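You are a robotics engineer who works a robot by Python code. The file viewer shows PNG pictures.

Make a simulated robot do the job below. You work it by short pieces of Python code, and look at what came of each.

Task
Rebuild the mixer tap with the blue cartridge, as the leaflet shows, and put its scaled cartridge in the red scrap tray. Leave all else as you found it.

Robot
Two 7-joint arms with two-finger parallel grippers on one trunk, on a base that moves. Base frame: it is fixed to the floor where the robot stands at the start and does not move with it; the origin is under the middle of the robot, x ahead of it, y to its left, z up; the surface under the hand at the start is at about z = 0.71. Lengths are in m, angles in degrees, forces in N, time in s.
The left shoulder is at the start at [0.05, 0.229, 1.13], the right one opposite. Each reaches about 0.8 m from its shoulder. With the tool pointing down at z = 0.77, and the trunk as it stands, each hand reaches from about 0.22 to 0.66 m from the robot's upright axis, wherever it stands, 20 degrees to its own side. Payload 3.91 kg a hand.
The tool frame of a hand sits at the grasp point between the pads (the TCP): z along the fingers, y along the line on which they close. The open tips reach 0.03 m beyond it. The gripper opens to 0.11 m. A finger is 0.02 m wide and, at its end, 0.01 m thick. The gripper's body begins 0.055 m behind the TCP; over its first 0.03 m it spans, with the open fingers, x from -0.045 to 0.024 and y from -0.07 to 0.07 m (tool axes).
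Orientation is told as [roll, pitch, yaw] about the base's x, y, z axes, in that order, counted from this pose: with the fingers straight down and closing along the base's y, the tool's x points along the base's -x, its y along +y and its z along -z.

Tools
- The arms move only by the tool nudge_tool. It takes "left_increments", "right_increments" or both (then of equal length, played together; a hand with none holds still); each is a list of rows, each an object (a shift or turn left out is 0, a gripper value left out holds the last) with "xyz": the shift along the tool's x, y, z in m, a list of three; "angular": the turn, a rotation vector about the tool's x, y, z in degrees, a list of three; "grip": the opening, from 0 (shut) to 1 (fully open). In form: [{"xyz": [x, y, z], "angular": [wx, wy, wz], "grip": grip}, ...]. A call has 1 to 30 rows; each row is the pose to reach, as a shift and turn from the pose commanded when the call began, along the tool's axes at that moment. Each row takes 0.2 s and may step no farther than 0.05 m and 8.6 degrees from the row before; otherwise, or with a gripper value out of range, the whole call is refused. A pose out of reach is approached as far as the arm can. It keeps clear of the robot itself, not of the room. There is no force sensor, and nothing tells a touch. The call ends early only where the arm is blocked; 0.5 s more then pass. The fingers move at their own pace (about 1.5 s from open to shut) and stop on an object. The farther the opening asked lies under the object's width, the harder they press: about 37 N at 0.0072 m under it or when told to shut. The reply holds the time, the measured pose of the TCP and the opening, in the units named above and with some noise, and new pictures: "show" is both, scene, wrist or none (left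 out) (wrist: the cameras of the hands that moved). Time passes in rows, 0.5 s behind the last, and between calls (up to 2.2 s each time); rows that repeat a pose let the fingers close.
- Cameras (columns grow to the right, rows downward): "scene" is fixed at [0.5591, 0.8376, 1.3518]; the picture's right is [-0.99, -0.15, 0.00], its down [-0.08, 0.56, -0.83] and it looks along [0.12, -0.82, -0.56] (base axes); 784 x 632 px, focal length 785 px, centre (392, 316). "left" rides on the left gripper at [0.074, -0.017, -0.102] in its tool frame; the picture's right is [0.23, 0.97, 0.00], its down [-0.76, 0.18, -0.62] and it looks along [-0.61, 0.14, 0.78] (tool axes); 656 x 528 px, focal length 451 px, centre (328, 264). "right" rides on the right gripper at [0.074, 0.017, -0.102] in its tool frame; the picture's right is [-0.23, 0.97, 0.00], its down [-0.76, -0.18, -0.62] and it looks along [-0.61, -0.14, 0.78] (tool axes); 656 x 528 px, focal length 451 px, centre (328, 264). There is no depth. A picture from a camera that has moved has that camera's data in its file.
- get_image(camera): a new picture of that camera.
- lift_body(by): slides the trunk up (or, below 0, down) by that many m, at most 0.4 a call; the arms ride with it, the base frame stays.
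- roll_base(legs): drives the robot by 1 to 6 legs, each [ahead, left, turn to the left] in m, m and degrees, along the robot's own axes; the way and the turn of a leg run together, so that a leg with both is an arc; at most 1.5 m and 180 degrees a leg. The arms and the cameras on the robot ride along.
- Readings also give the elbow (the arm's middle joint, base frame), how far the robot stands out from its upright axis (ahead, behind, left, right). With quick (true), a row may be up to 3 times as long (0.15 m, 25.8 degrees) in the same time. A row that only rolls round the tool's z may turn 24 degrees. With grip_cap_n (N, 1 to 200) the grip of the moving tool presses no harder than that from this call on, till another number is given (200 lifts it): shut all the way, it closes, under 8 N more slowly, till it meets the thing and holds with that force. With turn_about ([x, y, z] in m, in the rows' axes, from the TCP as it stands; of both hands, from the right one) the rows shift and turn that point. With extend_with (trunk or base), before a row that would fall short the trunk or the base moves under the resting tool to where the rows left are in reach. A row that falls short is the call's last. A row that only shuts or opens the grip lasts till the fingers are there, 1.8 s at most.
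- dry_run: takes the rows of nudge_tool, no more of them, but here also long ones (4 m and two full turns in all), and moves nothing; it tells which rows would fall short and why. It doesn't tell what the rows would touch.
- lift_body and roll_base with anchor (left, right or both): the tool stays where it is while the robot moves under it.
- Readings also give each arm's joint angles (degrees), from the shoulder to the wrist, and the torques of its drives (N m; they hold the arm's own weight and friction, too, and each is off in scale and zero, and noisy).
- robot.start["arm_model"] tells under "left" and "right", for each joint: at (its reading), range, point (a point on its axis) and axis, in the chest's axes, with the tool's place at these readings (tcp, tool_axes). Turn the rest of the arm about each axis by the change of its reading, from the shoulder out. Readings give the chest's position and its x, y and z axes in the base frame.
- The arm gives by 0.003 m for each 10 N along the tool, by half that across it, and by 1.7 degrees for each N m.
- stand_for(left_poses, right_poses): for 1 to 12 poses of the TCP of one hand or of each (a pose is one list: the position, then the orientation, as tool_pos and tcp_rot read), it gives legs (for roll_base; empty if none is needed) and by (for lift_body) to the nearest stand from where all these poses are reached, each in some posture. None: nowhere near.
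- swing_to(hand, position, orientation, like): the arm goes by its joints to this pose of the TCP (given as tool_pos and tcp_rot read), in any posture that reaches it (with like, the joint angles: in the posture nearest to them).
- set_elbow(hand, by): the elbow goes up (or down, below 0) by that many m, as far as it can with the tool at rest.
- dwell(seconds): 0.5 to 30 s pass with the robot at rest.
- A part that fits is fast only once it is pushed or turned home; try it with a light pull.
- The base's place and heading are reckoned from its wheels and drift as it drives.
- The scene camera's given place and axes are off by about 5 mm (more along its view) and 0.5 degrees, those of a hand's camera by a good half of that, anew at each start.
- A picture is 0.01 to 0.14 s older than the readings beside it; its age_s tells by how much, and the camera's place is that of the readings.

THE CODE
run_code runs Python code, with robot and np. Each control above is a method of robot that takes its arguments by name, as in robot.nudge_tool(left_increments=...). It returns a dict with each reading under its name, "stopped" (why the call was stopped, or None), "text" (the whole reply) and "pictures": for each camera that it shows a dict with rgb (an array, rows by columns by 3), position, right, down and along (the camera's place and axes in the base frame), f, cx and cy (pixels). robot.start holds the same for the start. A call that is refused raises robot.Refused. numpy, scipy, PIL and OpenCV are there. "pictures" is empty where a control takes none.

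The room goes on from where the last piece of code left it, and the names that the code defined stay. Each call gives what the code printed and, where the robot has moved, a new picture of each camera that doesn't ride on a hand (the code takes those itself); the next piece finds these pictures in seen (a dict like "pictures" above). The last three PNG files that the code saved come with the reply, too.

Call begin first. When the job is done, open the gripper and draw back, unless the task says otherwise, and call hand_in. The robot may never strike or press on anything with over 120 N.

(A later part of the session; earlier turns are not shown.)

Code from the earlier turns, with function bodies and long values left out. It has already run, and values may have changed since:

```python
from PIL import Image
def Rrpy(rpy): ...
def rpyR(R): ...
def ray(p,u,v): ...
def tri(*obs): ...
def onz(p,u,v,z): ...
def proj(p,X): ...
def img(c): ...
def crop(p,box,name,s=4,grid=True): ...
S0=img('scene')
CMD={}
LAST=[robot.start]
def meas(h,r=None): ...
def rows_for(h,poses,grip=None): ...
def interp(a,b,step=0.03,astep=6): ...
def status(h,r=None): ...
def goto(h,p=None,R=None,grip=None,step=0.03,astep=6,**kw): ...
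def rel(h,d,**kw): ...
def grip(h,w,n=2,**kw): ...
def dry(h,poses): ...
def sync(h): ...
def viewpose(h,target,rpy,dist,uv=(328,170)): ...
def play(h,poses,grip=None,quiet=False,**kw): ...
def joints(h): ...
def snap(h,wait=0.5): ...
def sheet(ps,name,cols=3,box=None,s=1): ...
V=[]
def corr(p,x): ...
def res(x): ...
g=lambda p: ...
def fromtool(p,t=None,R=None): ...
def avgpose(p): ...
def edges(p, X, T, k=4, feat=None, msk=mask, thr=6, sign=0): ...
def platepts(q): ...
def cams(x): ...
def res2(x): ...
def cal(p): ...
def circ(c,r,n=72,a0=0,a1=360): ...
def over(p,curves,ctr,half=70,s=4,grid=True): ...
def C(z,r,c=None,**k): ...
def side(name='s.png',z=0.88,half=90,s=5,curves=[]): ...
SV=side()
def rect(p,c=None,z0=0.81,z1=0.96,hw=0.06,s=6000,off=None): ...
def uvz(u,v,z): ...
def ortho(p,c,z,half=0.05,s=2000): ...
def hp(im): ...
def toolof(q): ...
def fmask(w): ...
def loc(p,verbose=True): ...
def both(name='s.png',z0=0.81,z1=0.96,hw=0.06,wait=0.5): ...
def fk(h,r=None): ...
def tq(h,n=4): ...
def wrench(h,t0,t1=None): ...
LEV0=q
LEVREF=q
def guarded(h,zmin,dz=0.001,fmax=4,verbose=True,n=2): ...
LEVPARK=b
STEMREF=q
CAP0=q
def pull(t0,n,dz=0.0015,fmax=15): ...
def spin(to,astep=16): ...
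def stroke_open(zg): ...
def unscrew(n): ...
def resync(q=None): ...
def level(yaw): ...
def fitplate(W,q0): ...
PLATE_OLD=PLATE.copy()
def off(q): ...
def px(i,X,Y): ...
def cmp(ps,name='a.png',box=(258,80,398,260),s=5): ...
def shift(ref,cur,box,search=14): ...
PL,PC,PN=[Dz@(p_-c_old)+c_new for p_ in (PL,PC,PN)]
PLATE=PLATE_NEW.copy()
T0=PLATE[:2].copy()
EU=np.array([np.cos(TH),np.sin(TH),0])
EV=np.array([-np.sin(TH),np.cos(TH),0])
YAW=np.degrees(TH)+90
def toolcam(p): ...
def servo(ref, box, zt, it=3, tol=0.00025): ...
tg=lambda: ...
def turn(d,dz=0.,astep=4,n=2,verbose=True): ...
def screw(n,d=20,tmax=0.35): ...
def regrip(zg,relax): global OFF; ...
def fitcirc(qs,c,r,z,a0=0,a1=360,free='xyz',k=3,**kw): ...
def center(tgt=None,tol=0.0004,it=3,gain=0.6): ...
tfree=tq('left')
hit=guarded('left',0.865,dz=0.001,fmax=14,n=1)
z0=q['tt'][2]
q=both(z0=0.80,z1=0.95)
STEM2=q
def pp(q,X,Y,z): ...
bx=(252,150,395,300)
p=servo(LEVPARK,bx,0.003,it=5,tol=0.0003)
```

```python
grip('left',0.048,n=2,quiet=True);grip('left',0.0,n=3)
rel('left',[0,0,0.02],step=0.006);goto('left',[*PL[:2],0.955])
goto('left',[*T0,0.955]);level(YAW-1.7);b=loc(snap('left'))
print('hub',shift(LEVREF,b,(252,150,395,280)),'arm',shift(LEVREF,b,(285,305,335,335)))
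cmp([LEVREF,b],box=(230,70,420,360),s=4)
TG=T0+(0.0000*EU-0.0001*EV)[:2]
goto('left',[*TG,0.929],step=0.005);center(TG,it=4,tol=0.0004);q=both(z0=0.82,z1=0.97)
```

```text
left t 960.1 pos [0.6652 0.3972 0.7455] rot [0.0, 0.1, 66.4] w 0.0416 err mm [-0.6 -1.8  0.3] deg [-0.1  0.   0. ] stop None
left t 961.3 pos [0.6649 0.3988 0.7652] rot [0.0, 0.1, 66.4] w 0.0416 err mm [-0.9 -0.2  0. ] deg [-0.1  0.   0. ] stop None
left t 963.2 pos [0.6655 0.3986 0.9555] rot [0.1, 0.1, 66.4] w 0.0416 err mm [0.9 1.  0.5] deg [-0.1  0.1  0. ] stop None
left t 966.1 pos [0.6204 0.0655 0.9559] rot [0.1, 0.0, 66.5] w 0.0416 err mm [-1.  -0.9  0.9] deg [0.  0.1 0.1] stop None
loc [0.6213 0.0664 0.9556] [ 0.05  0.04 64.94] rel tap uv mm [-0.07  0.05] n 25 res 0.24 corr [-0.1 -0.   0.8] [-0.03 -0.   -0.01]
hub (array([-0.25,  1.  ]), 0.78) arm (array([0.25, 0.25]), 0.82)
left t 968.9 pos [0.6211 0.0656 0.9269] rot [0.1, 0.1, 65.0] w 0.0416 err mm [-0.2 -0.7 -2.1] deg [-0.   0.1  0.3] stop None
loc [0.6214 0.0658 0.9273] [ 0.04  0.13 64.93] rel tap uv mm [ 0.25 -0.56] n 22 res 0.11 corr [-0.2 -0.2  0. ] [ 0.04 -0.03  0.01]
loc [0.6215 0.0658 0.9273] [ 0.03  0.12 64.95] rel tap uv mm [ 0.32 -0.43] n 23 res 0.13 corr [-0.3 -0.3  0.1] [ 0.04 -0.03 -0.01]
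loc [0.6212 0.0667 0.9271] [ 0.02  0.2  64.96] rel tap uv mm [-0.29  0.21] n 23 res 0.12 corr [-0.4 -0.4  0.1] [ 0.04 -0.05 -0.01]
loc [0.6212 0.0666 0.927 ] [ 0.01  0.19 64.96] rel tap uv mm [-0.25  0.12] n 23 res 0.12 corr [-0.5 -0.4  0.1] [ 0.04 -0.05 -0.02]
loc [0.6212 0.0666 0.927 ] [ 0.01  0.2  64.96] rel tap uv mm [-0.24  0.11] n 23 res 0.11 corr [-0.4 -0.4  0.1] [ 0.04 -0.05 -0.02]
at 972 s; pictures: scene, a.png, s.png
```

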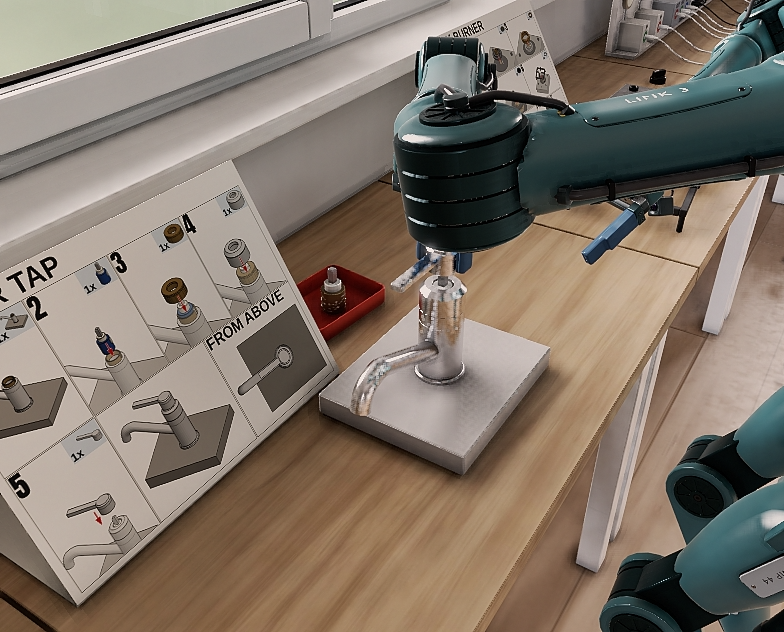

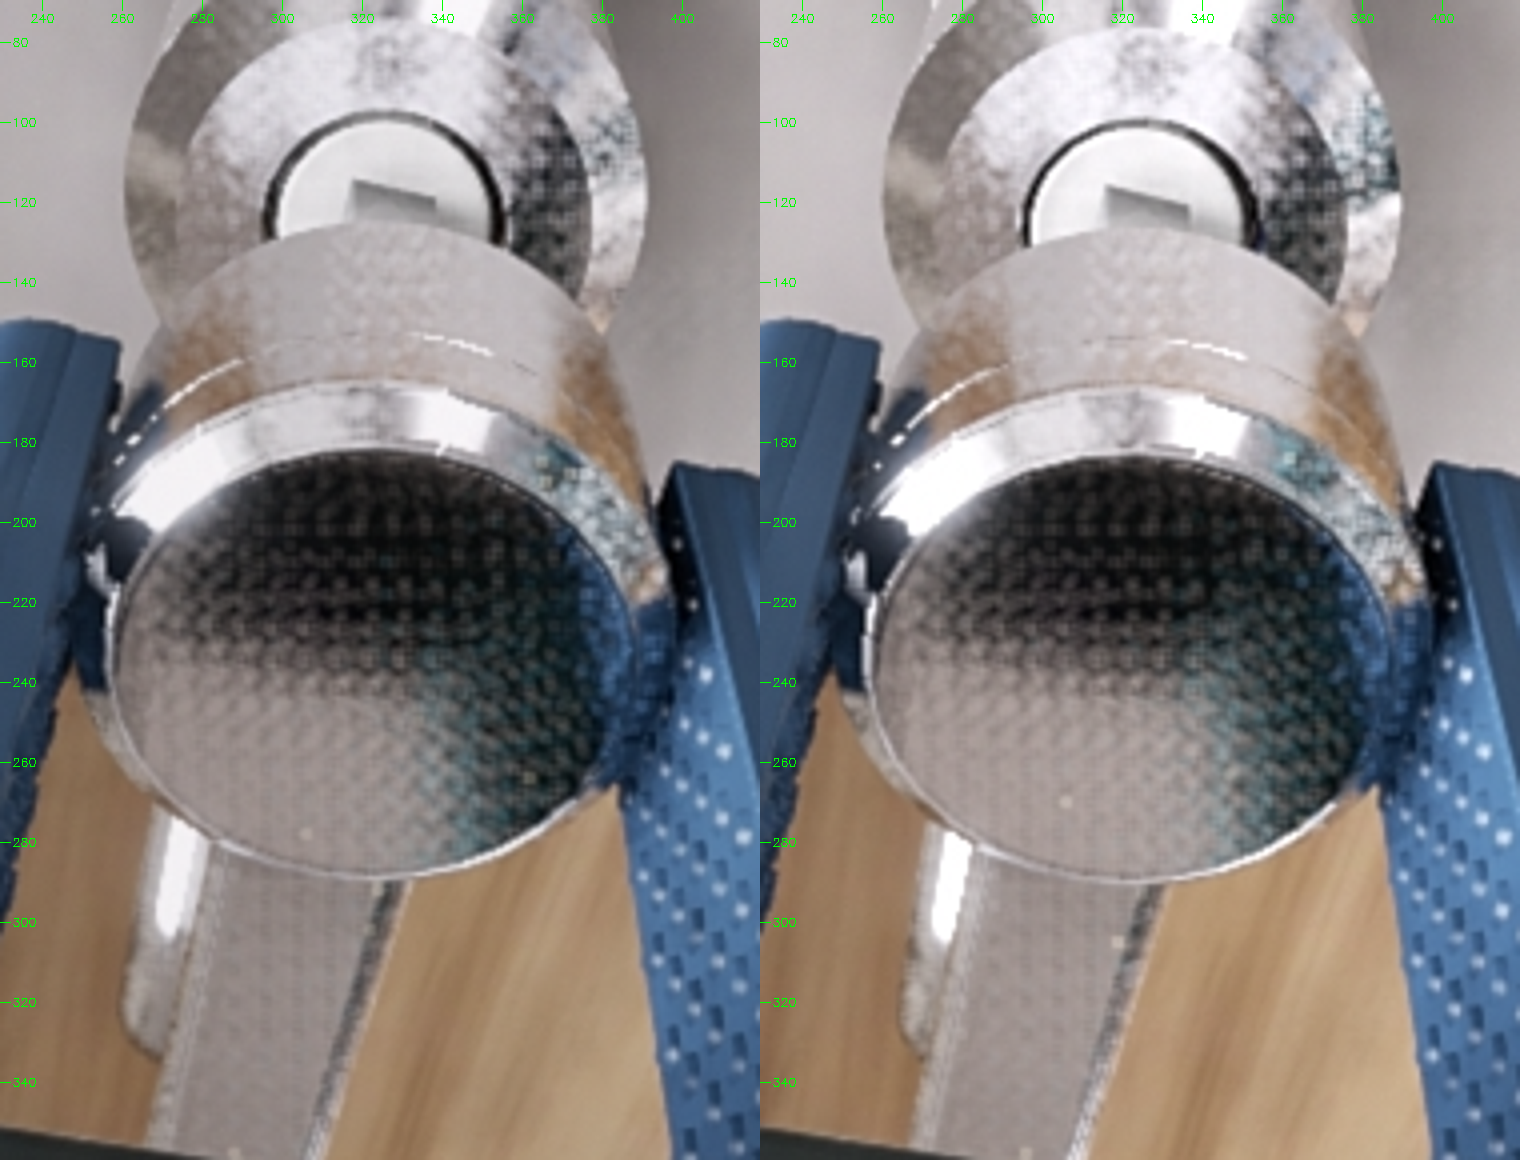

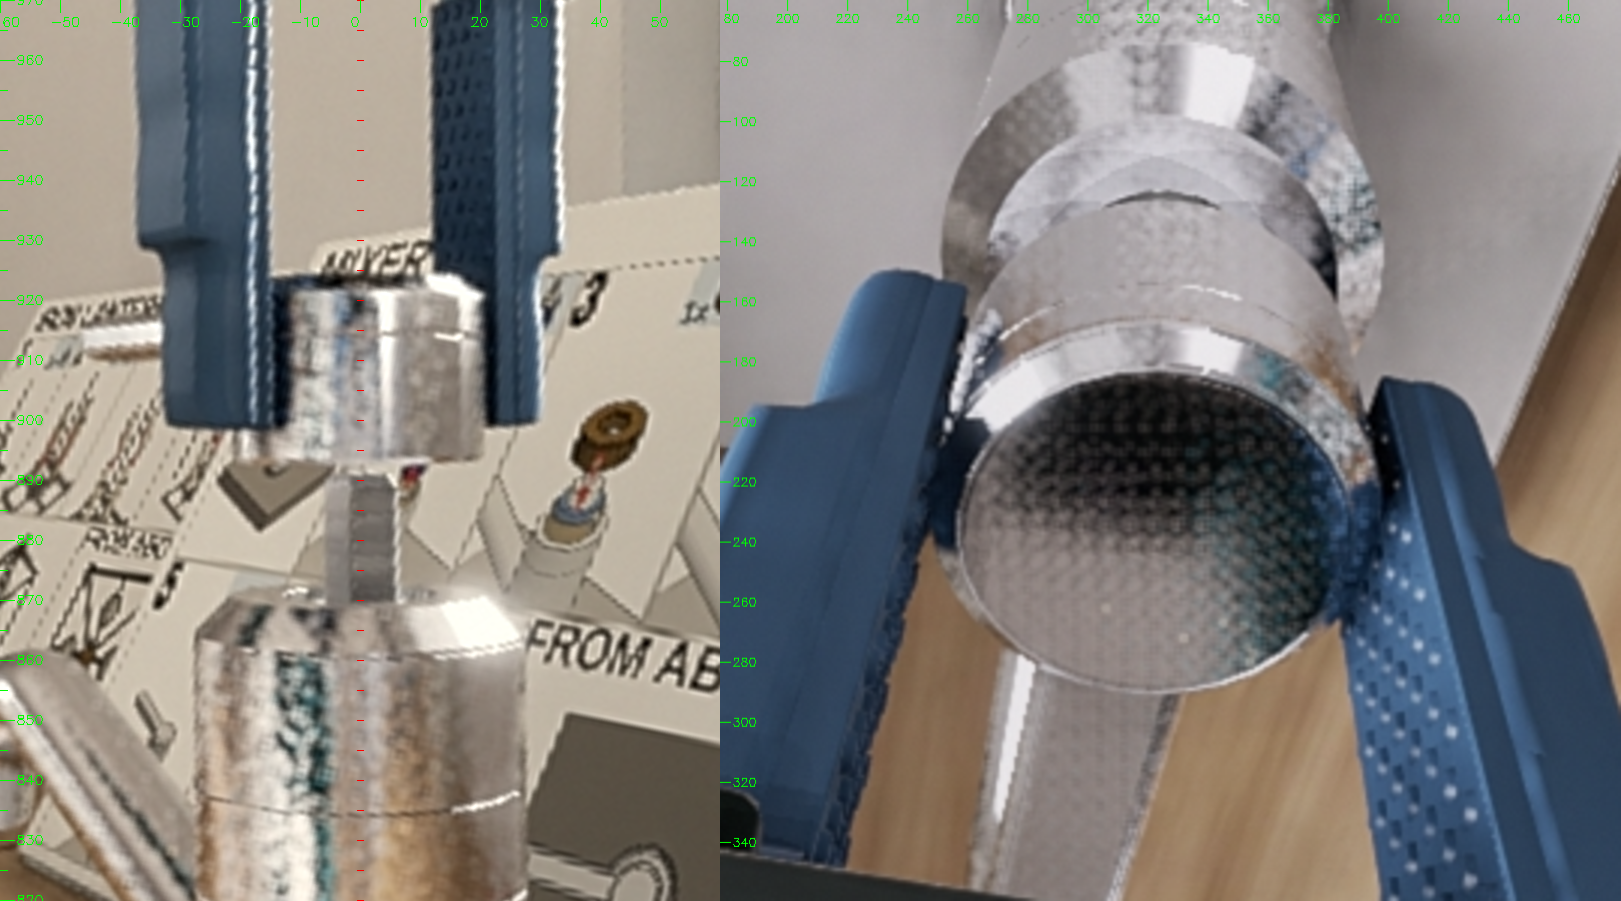

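```python
tfree=tq('left')
hit=guarded('left',0.9095,dz=0.0015,fmax=5,n=1);print(hit)
q=both(z0=0.81,z1=0.96)
```

```text
cmd z 0.9275 meas [0.6214 0.0674 0.9259] F [ 1.5 -1.8 -0.6] [ 0.28  0.22 -0.02]
cmd z 0.9260 meas [0.6222 0.0671 0.9252] F [ 0.4 -0.   0.2] [-0.    0.09 -0.01]
cmd z 0.9245 meas [0.6225 0.0672 0.9232] F [ 0.5 -0.8  0. ] [ 0.13  0.1  -0.02]
cmd z 0.9230 meas [0.6228 0.0679 0.9221] F [ 0.6 -0.7 -0.9] [ 0.27  0.08 -0.  ]
cmd z 0.9215 meas [0.6221 0.0665 0.9212] F [ 0.7  1.2 -1.5] [ 0.02 -0.02  0.01]
cmd z 0.9200 meas [0.6212 0.0677 0.9182] F [ 1.4  2.8 -1. ] [0.05 0.01 0.01]
cmd z 0.9185 meas [0.6218 0.0672 0.9178] F [-0.4  4.3 -0.5] [-0.27 -0.14 -0.01]
cmd z 0.9170 meas [0.622  0.0662 0.9169] F [ 0.9  3.6 -1. ] [-0.13 -0.01  0.02]
cmd z 0.9155 meas [0.622  0.066  0.9146] F [ 1.3  1.4 -0.7] [ 0.14 -0.12  0.02]
cmd z 0.9140 meas [0.6216 0.0672 0.9122] F [ 0.6  3.1 -0.8] [-0.09 -0.13 -0.  ]
cmd z 0.9125 meas [0.6219 0.0681 0.9114] F [-0.3  0.8 -0.5] [ 0.01 -0.12 -0.01]
cmd z 0.9110 meas [0.6216 0.0669 0.9094] F [-0.1  0.1 -0. ] [ 0.01 -0.05 -0.  ]
cmd z 0.9095 meas [0.6211 0.0684 0.9082] F [-0.4  4.4 -0.6] [-0.36 -0.17 -0.03]
False
loc [0.6215 0.0677 0.9084] [-0.08  0.22 64.9 ] rel tap uv mm [-0.39  1.23] n 21 res 0.09 corr [-0.4  0.3 -0.3] [-0.02 -0.04 -0.02]
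at 989 s; pictures: scene, s.png
```

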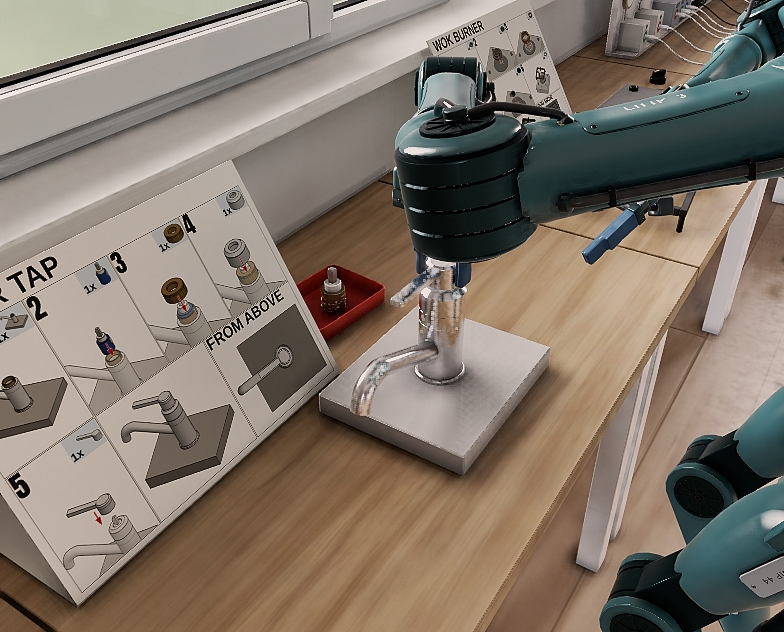

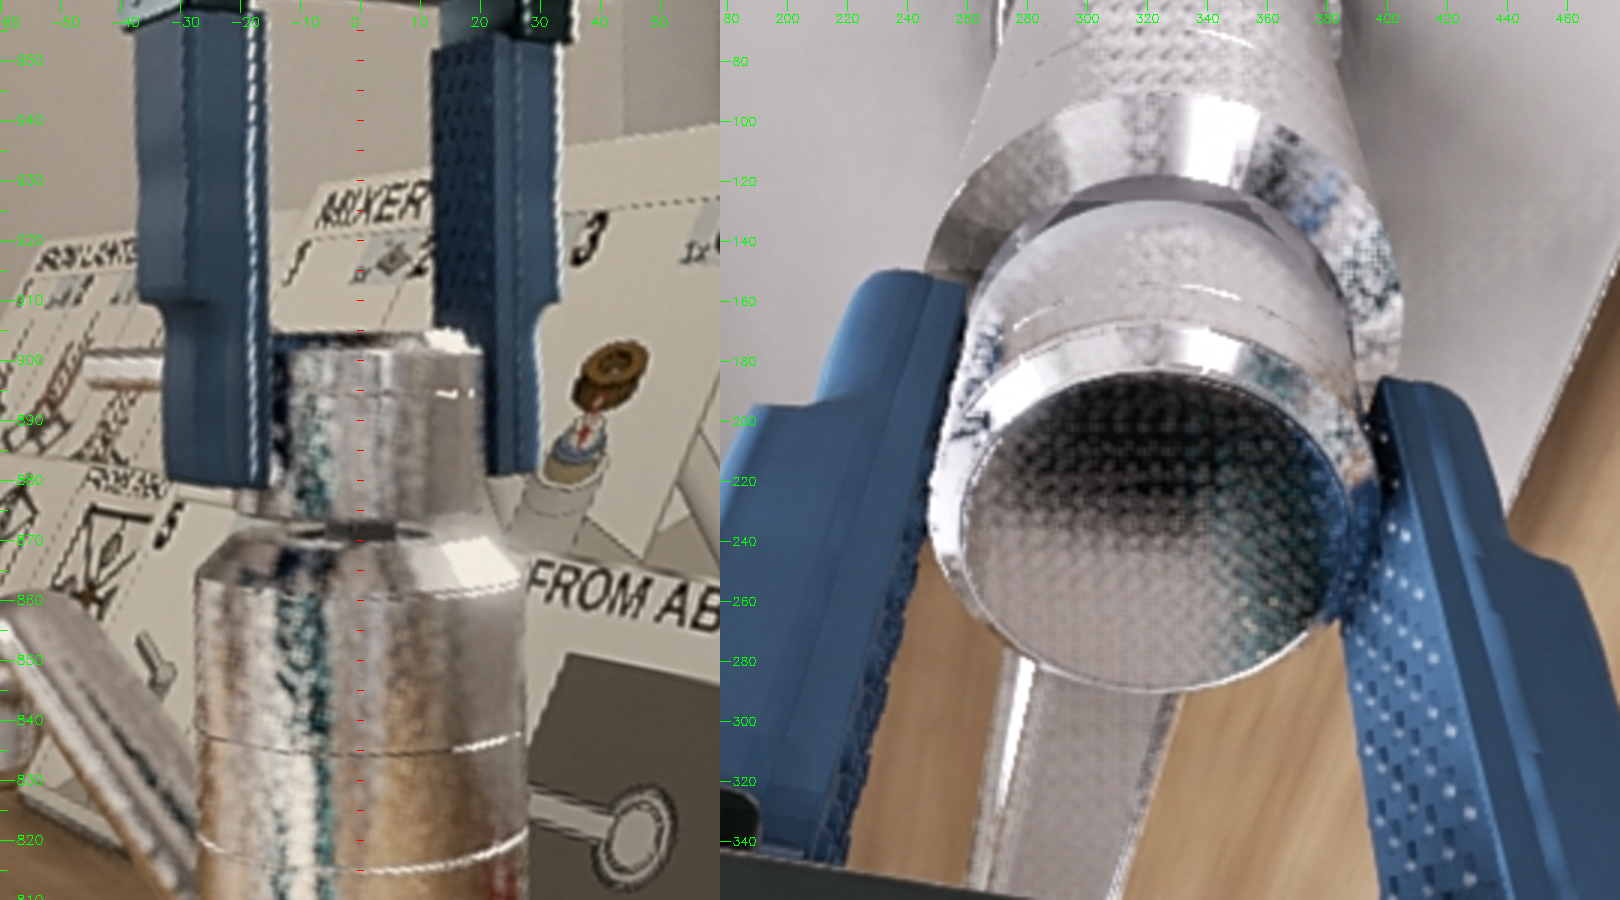

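```python
goto('left',CMD['left'][0]-0.0012*EV,[0,0,YAW-1.0],quiet=True)
hit=guarded('left',0.896,dz=0.001,fmax=19,n=1);print(hit)
q=both(z0=0.81,z1=0.96);cmp([LEV0,q],'a.png',box=(225,80,425,350),s=4);z0=q['tt'][2]
goto('left',[*CMD['left'][0][:2],0.9072],step=0.002,quiet=True)
for k in range(5):
    F=wrench('left',tfree,tq('left',3));qq=loc(snap('left'),verbose=False);print('cmd',round(CMD['left'][0][2],4),'F',np.round(F[:3],1),'rise mm',round((qq['tt'][2]-z0)*1000,2))
    if F[2]>2.8 or k==4 or qq['tt'][2]-z0>0.0006: break
    rel('left',[0,0,0.0007],quiet=True)
```

```text
cmd z 0.9085 meas [0.6227 0.0669 0.9069] F [ 0.2 -1.1 -0.1] [0.21 0.   0.01]
cmd z 0.9075 meas [0.6228 0.0665 0.906 ] F [ 0.2 -0.5 -0.1] [0.06 0.05 0.03]
cmd z 0.9065 meas [0.6228 0.0665 0.9057] F [ 0.1 -0.6 -0.4] [ 0.1  -0.01  0.02]
cmd z 0.9055 meas [0.6206 0.0664 0.9086] F [ 2.7 -1.2 -4.7] [-0.09 -0.07 -0.05]
cmd z 0.9045 meas [0.6206 0.0664 0.9086] F [ 2.7 -1.9 -7.6] [ 0.09 -0.1   0.01]
cmd z 0.9035 meas [0.6206 0.0664 0.9086] F [ 3.3 -2.2 -9.3] [ 0.02 -0.04  0.02]
cmd z 0.9025 meas [0.6206 0.0664 0.9086] F [  1.2  -4.2 -11.6] [-0.2  -0.16  0.02]
cmd z 0.9015 meas [0.6206 0.0664 0.9086] F [  1.9  -5.8 -13.5] [ 0.05 -0.1   0.05]
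cmd z 0.9005 meas [0.6206 0.0664 0.9086] F [  1.9  -6.  -15.7] [-0.02 -0.19  0.05]
cmd z 0.8995 meas [0.6206 0.0664 0.9086] F [  1.9  -6.7 -17.2] [ 0.04 -0.16  0.03]
cmd z 0.8985 meas [0.6206 0.0664 0.9086] F [  2.4  -6.9 -19.1] [-0.04 -0.13  0.04]
True
loc [0.621  0.0659 0.9067] [-0.04 -0.08 65.42] rel tap uv mm [-0.21 -0.58] n 21 res 0.19 corr [-0.3 -0.8  0.8] [ 0.05 -0.04 -0.01]
cmd 0.9072 F [ 0.5 -2.5 -3.1] rise mm 0.12
cmd 0.9079 F [-0.  -1.9 -1.1] rise mm 0.09
cmd 0.9086 F [ 0.4 -2.8  0.8] rise mm 0.14
cmd 0.9093 F [ 0.1 -2.   3. ] rise mm 0.17
at 1012 s; pictures: scene, s.png, a.png
```

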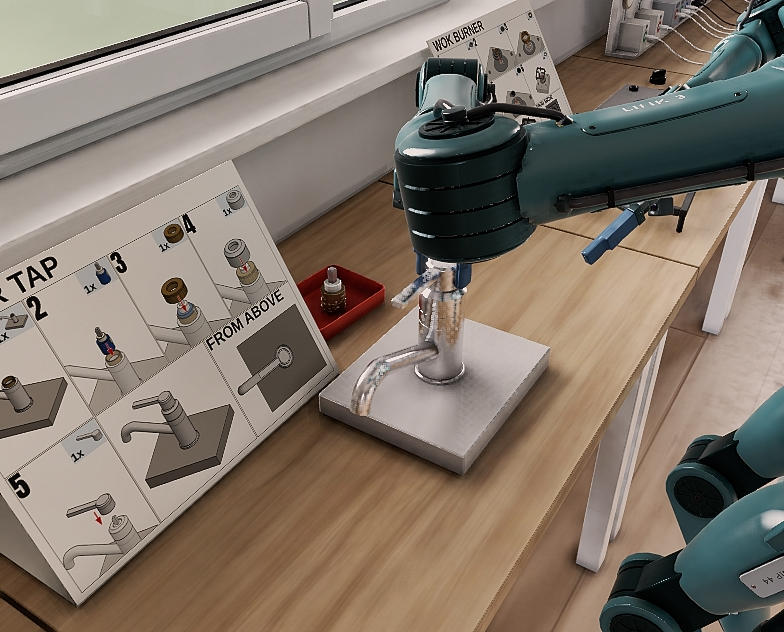

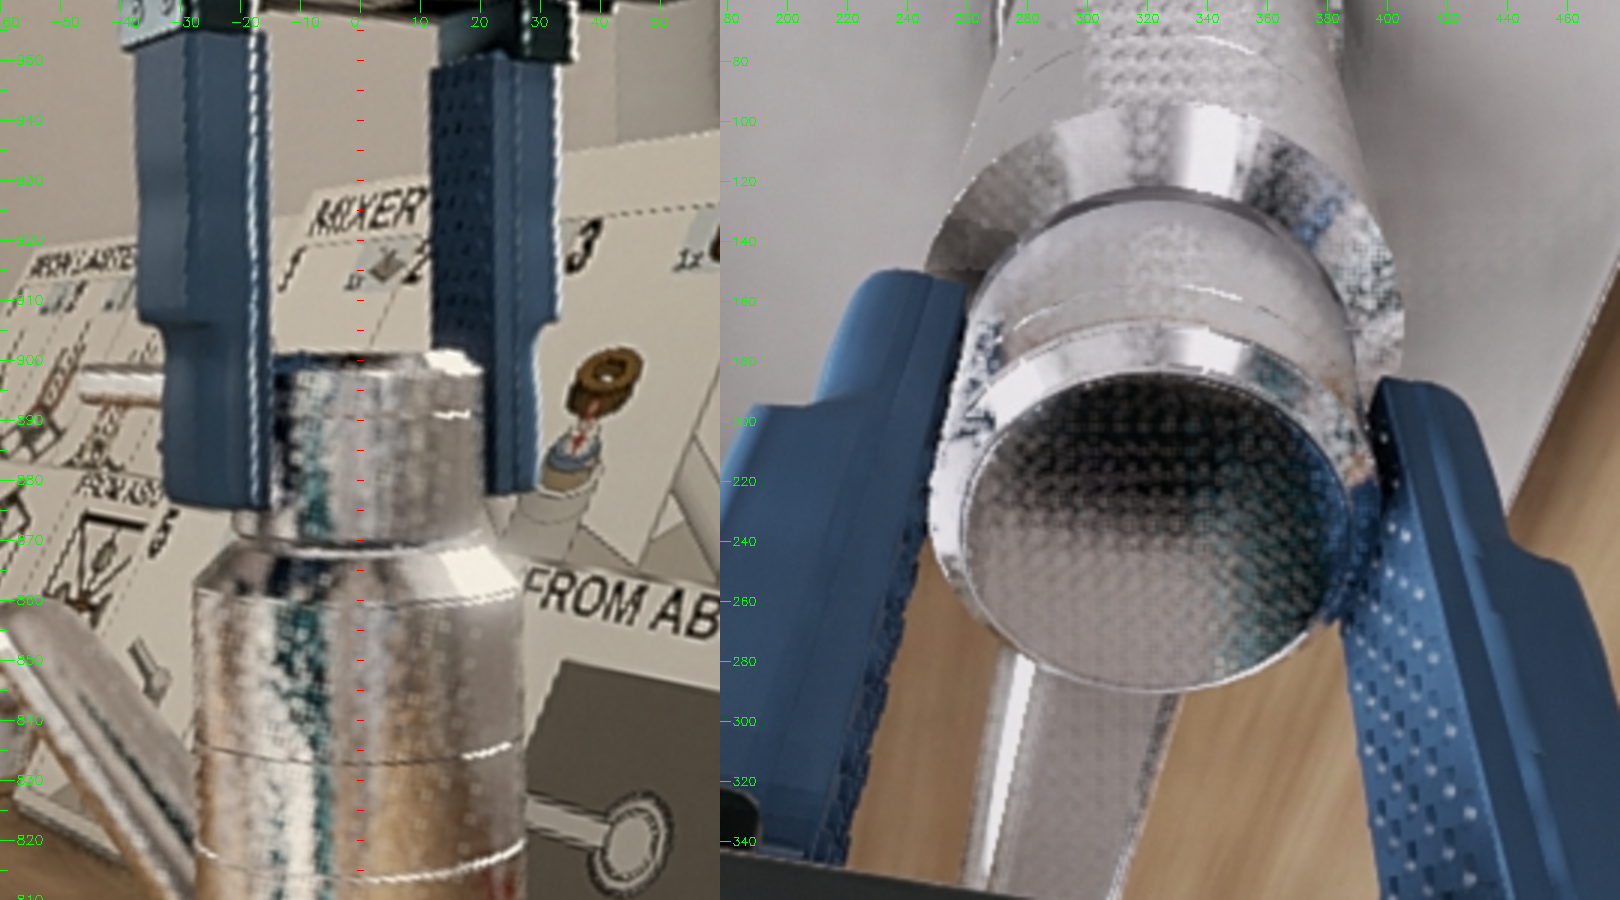

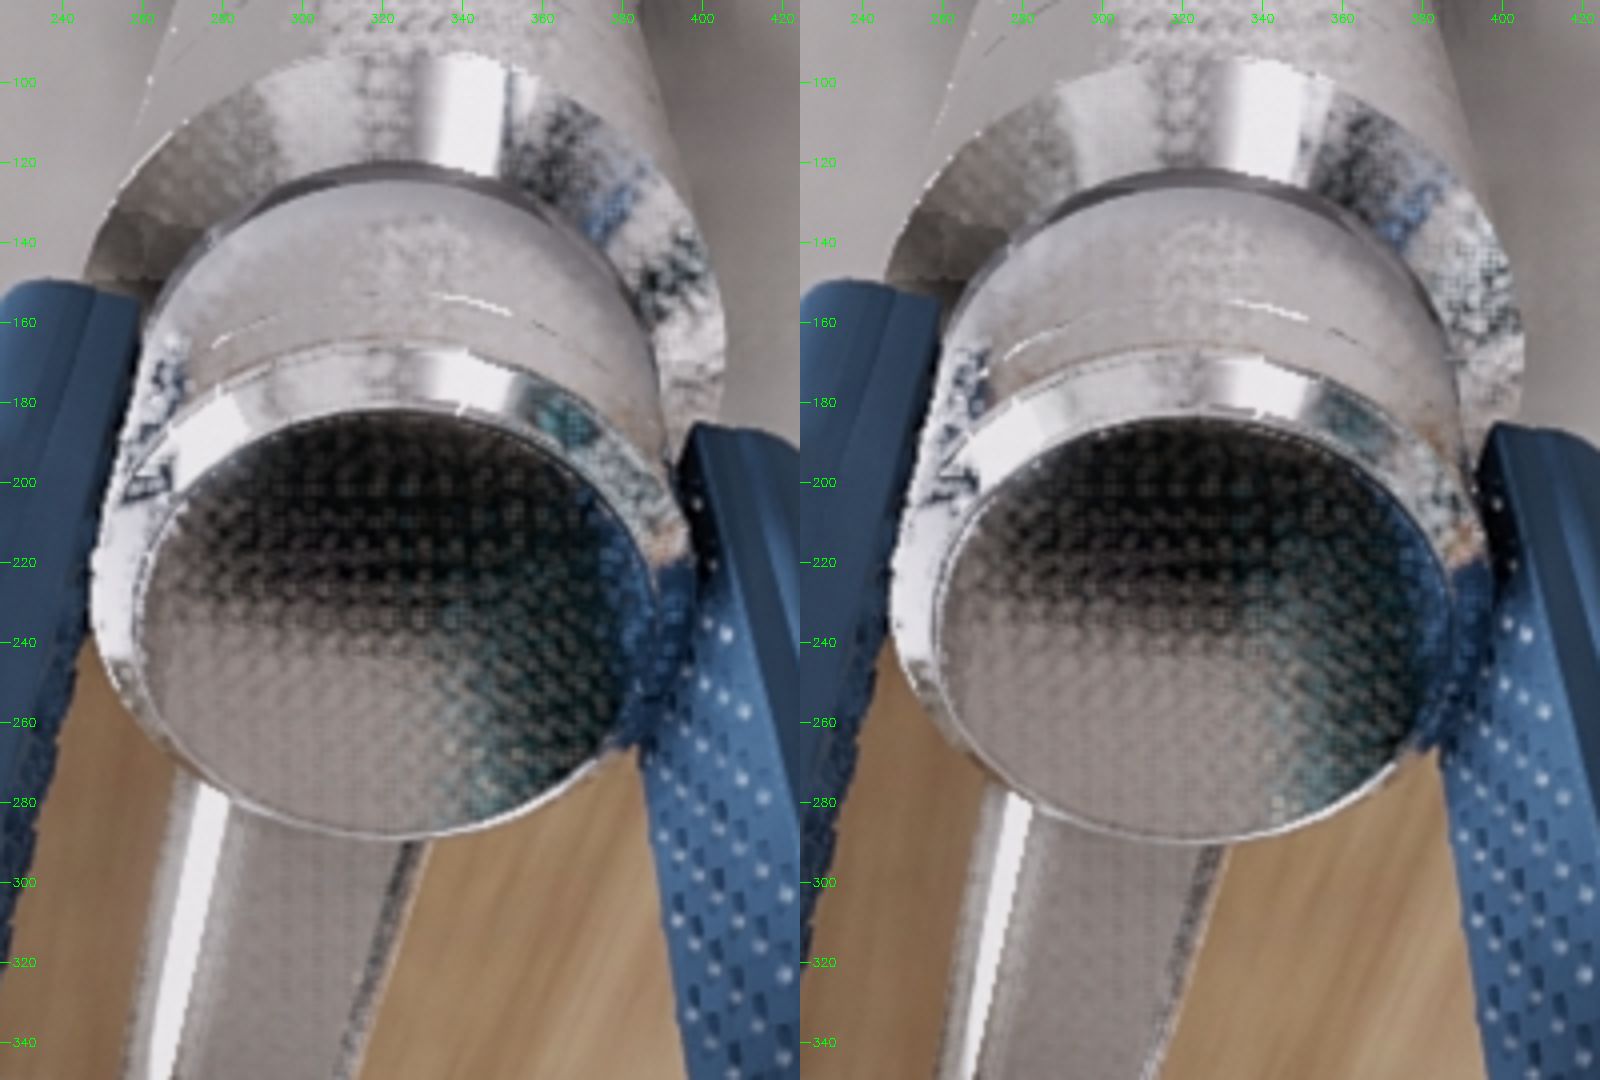

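```python
goto('left',[*CMD['left'][0][:2],0.904],step=0.002,quiet=True);print(np.round(wrench('left',tfree,tq('left',2)),1))
goto('left',[*CMD['left'][0][:2],0.9075],step=0.002,quiet=True)
for w in (0.043,0.05): grip('left',w,n=2,quiet=True)
grip('left',0.075);rel('left',[0,0,0.04],step=0.01);goto('left',[*T0,0.98],[0,0,YAW],grip=1.0)
a=snap('left');s_=img('right')
goto('left',[*T0,0.98],[0,0,-25],astep=8);b=snap('left')
sheet([V[2],a,V[0],b],'a.png',cols=2)
Image.fromarray(np.hstack([rect(SV,c=PLATE_OLD[:2],z0=0.79,z1=0.93,hw=0.07,off=np.array([0.0043,0])),rect(s_,z0=0.79,z1=0.93,hw=0.07)])).save('s.png')
```

```text
[ 0.4 -2.  -6.4 -0.2 -0.2 -0. ]
left t 1017.4 pos [0.6213 0.0664 0.9063] rot [-0.2, 0.1, 65.3] w 0.0752 err mm [ 0.5  0.9 -1.2] deg [-0.2 -0.1 -0.1] stop None
left t 1018.6 pos [0.6213 0.0648 0.9467] rot [-0.2, 0.1, 65.3] w 0.0752 err mm [ 0.5 -0.7 -0.8] deg [-0.2 -0.1 -0.1] stop None
left t 1019.5 pos [0.6206 0.0672 0.9803] rot [-0.1, 0.1, 66.2] w 0.1099 err mm [-0.8  0.8  0.3] deg [-0.1 -0.1 -0.2] stop None
left t 1022.7 pos [0.6224 0.0673 0.9794] rot [0.2, -0.1, -25.1] w 0.1099 err mm [ 1.   0.9 -0.6] deg [ 0.1 -0.2 -0.1] stop None
at 1023 s; pictures: scene, a.png, s.png
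```

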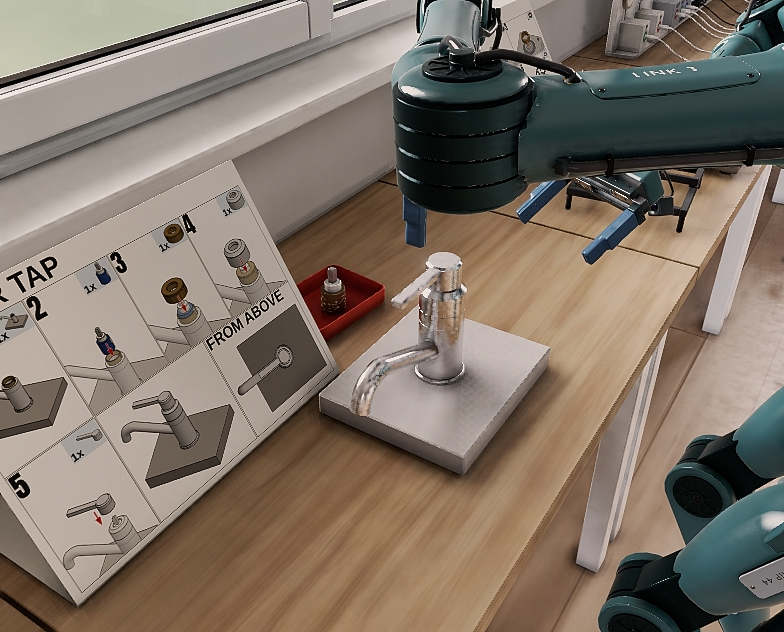

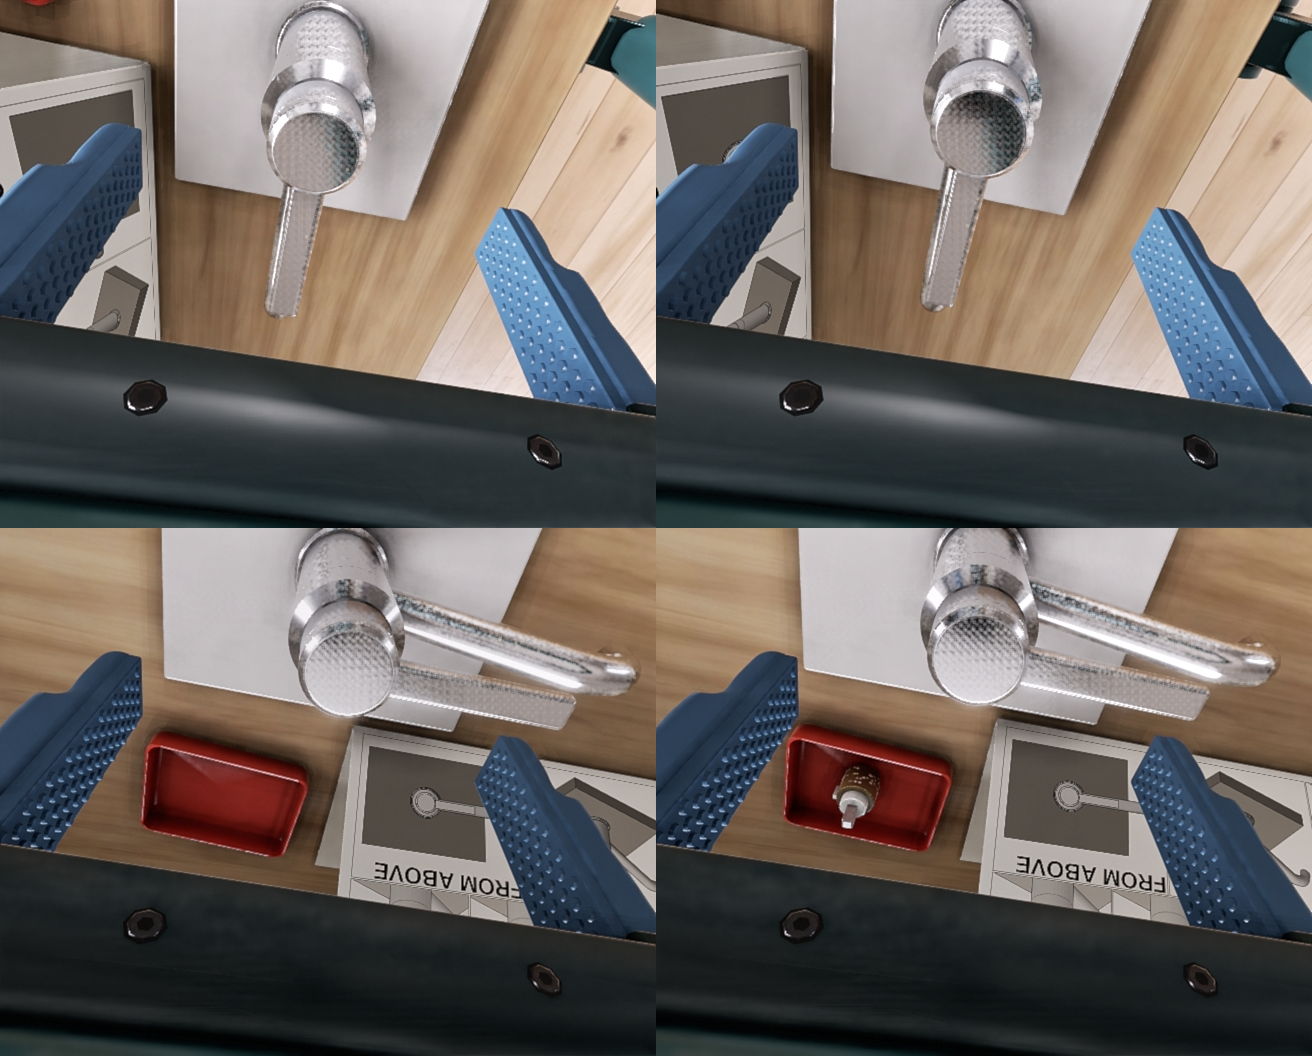

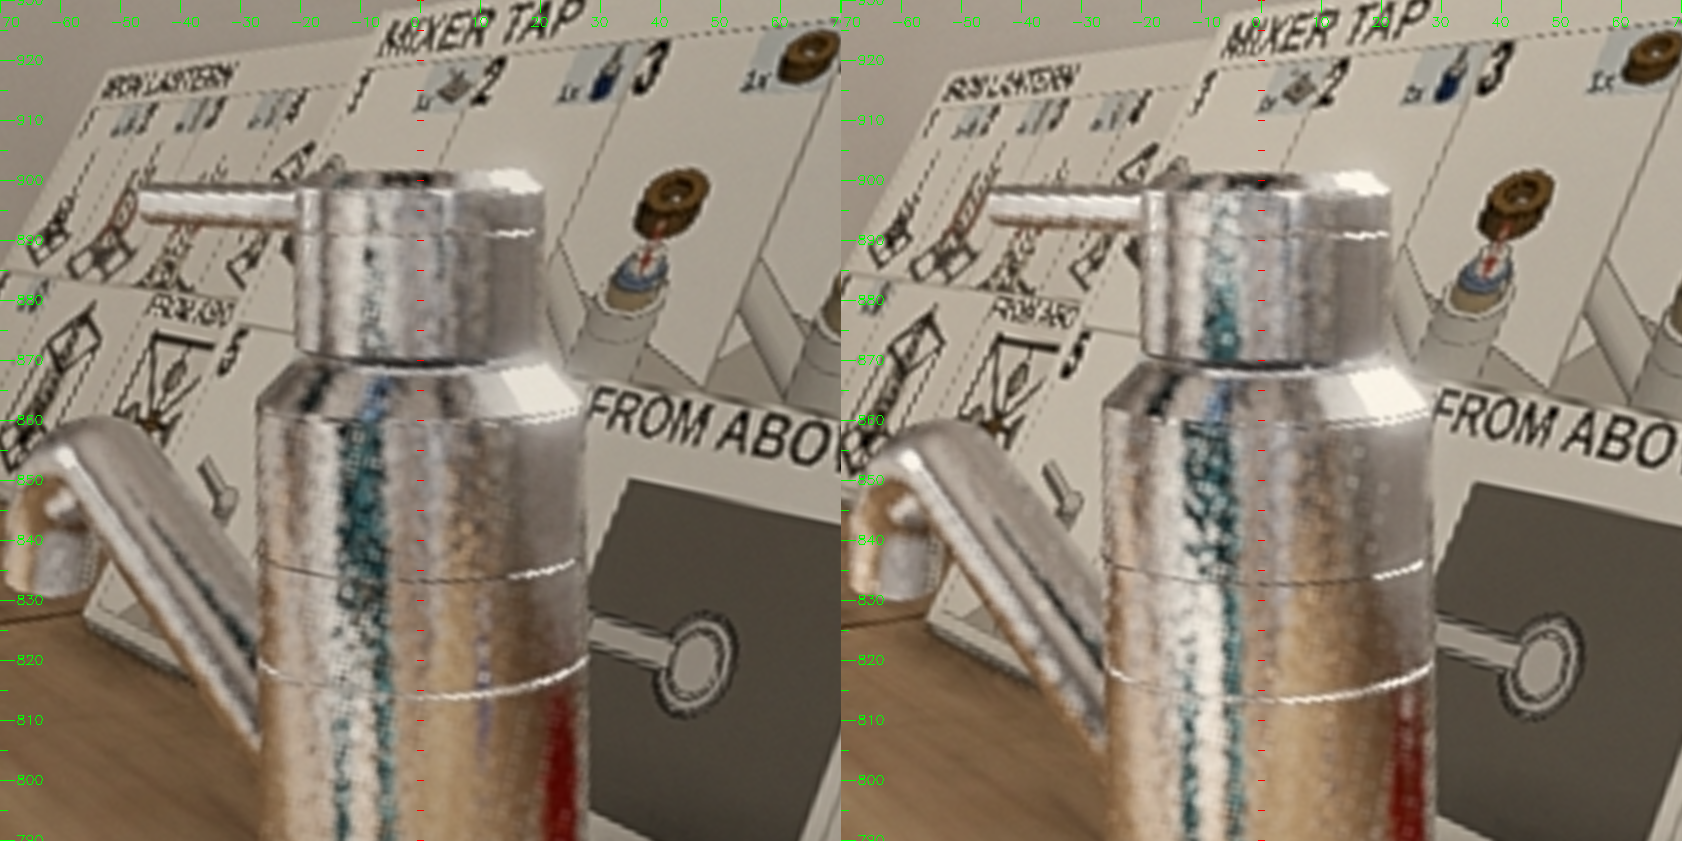

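```python
sync('right');goto('right',[0.47,-0.11,0.98],[0,-35,20]);goto('right',[0.38,-0.24,1.07],[0,0,-25])
goto('left',[0.60,0.07,1.06]);goto('left',[0.52,0.10,1.08])
robot.dwell(seconds=2)
S1=img('scene');d=np.abs(S1['rgb'].astype(int)-S0['rgb']).max(2)
sheet([S0['rgb'],S1['rgb'],np.repeat(np.clip(d*3,0,255).astype(np.uint8)[...,None],3,2)],'a.png',cols=3)
print(LAST[0]['left_width'],LAST[0]['right_width'])
```

```text
right t 1025.2 pos [ 0.4677 -0.1108  0.9817] rot [0.3, -34.9, 19.5] w 0.1099 err mm [-2.3 -0.8  1.7] deg [ 0.2  0.2 -0.3] stop None
right t 1027.8 pos [ 0.378  -0.24    1.0723] rot [0.2, 0.1, -25.3] w 0.1099 err mm [-2.   0.   2.3] deg [ 0.2  0.  -0.3] stop None
left t 1028.9 pos [0.6004 0.0697 1.0589] rot [0.1, -0.2, -24.8] w 0.1099 err mm [ 0.4 -0.3 -1.1] deg [ 0.  -0.2  0.2] stop None
left t 1030.0 pos [0.5199 0.1005 1.0795] rot [0.4, -0.2, -24.9] w 0.1099 err mm [-0.1  0.5 -0.5] deg [ 0.3 -0.4  0.1] stop None
0.1099 0.1099
at 1032 s; pictures: scene
```

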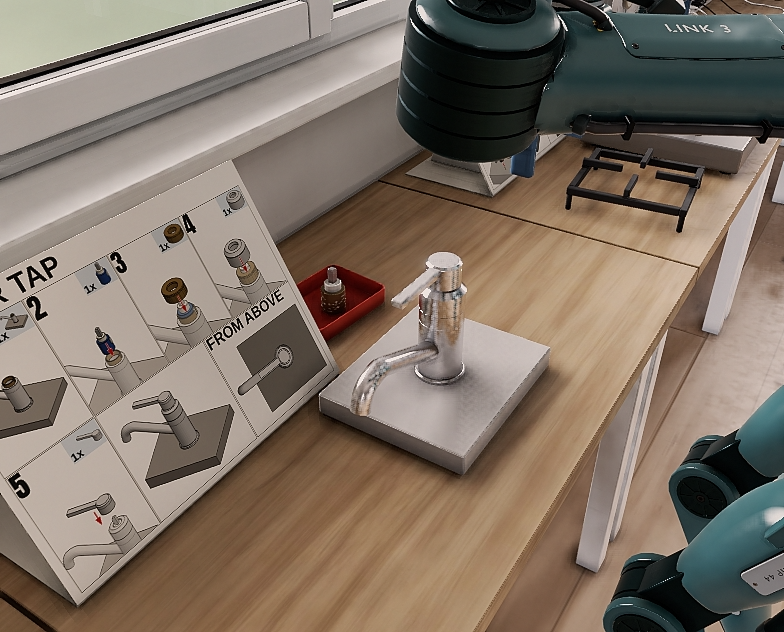

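Request:
hand_in()

```text
Handed in.
```

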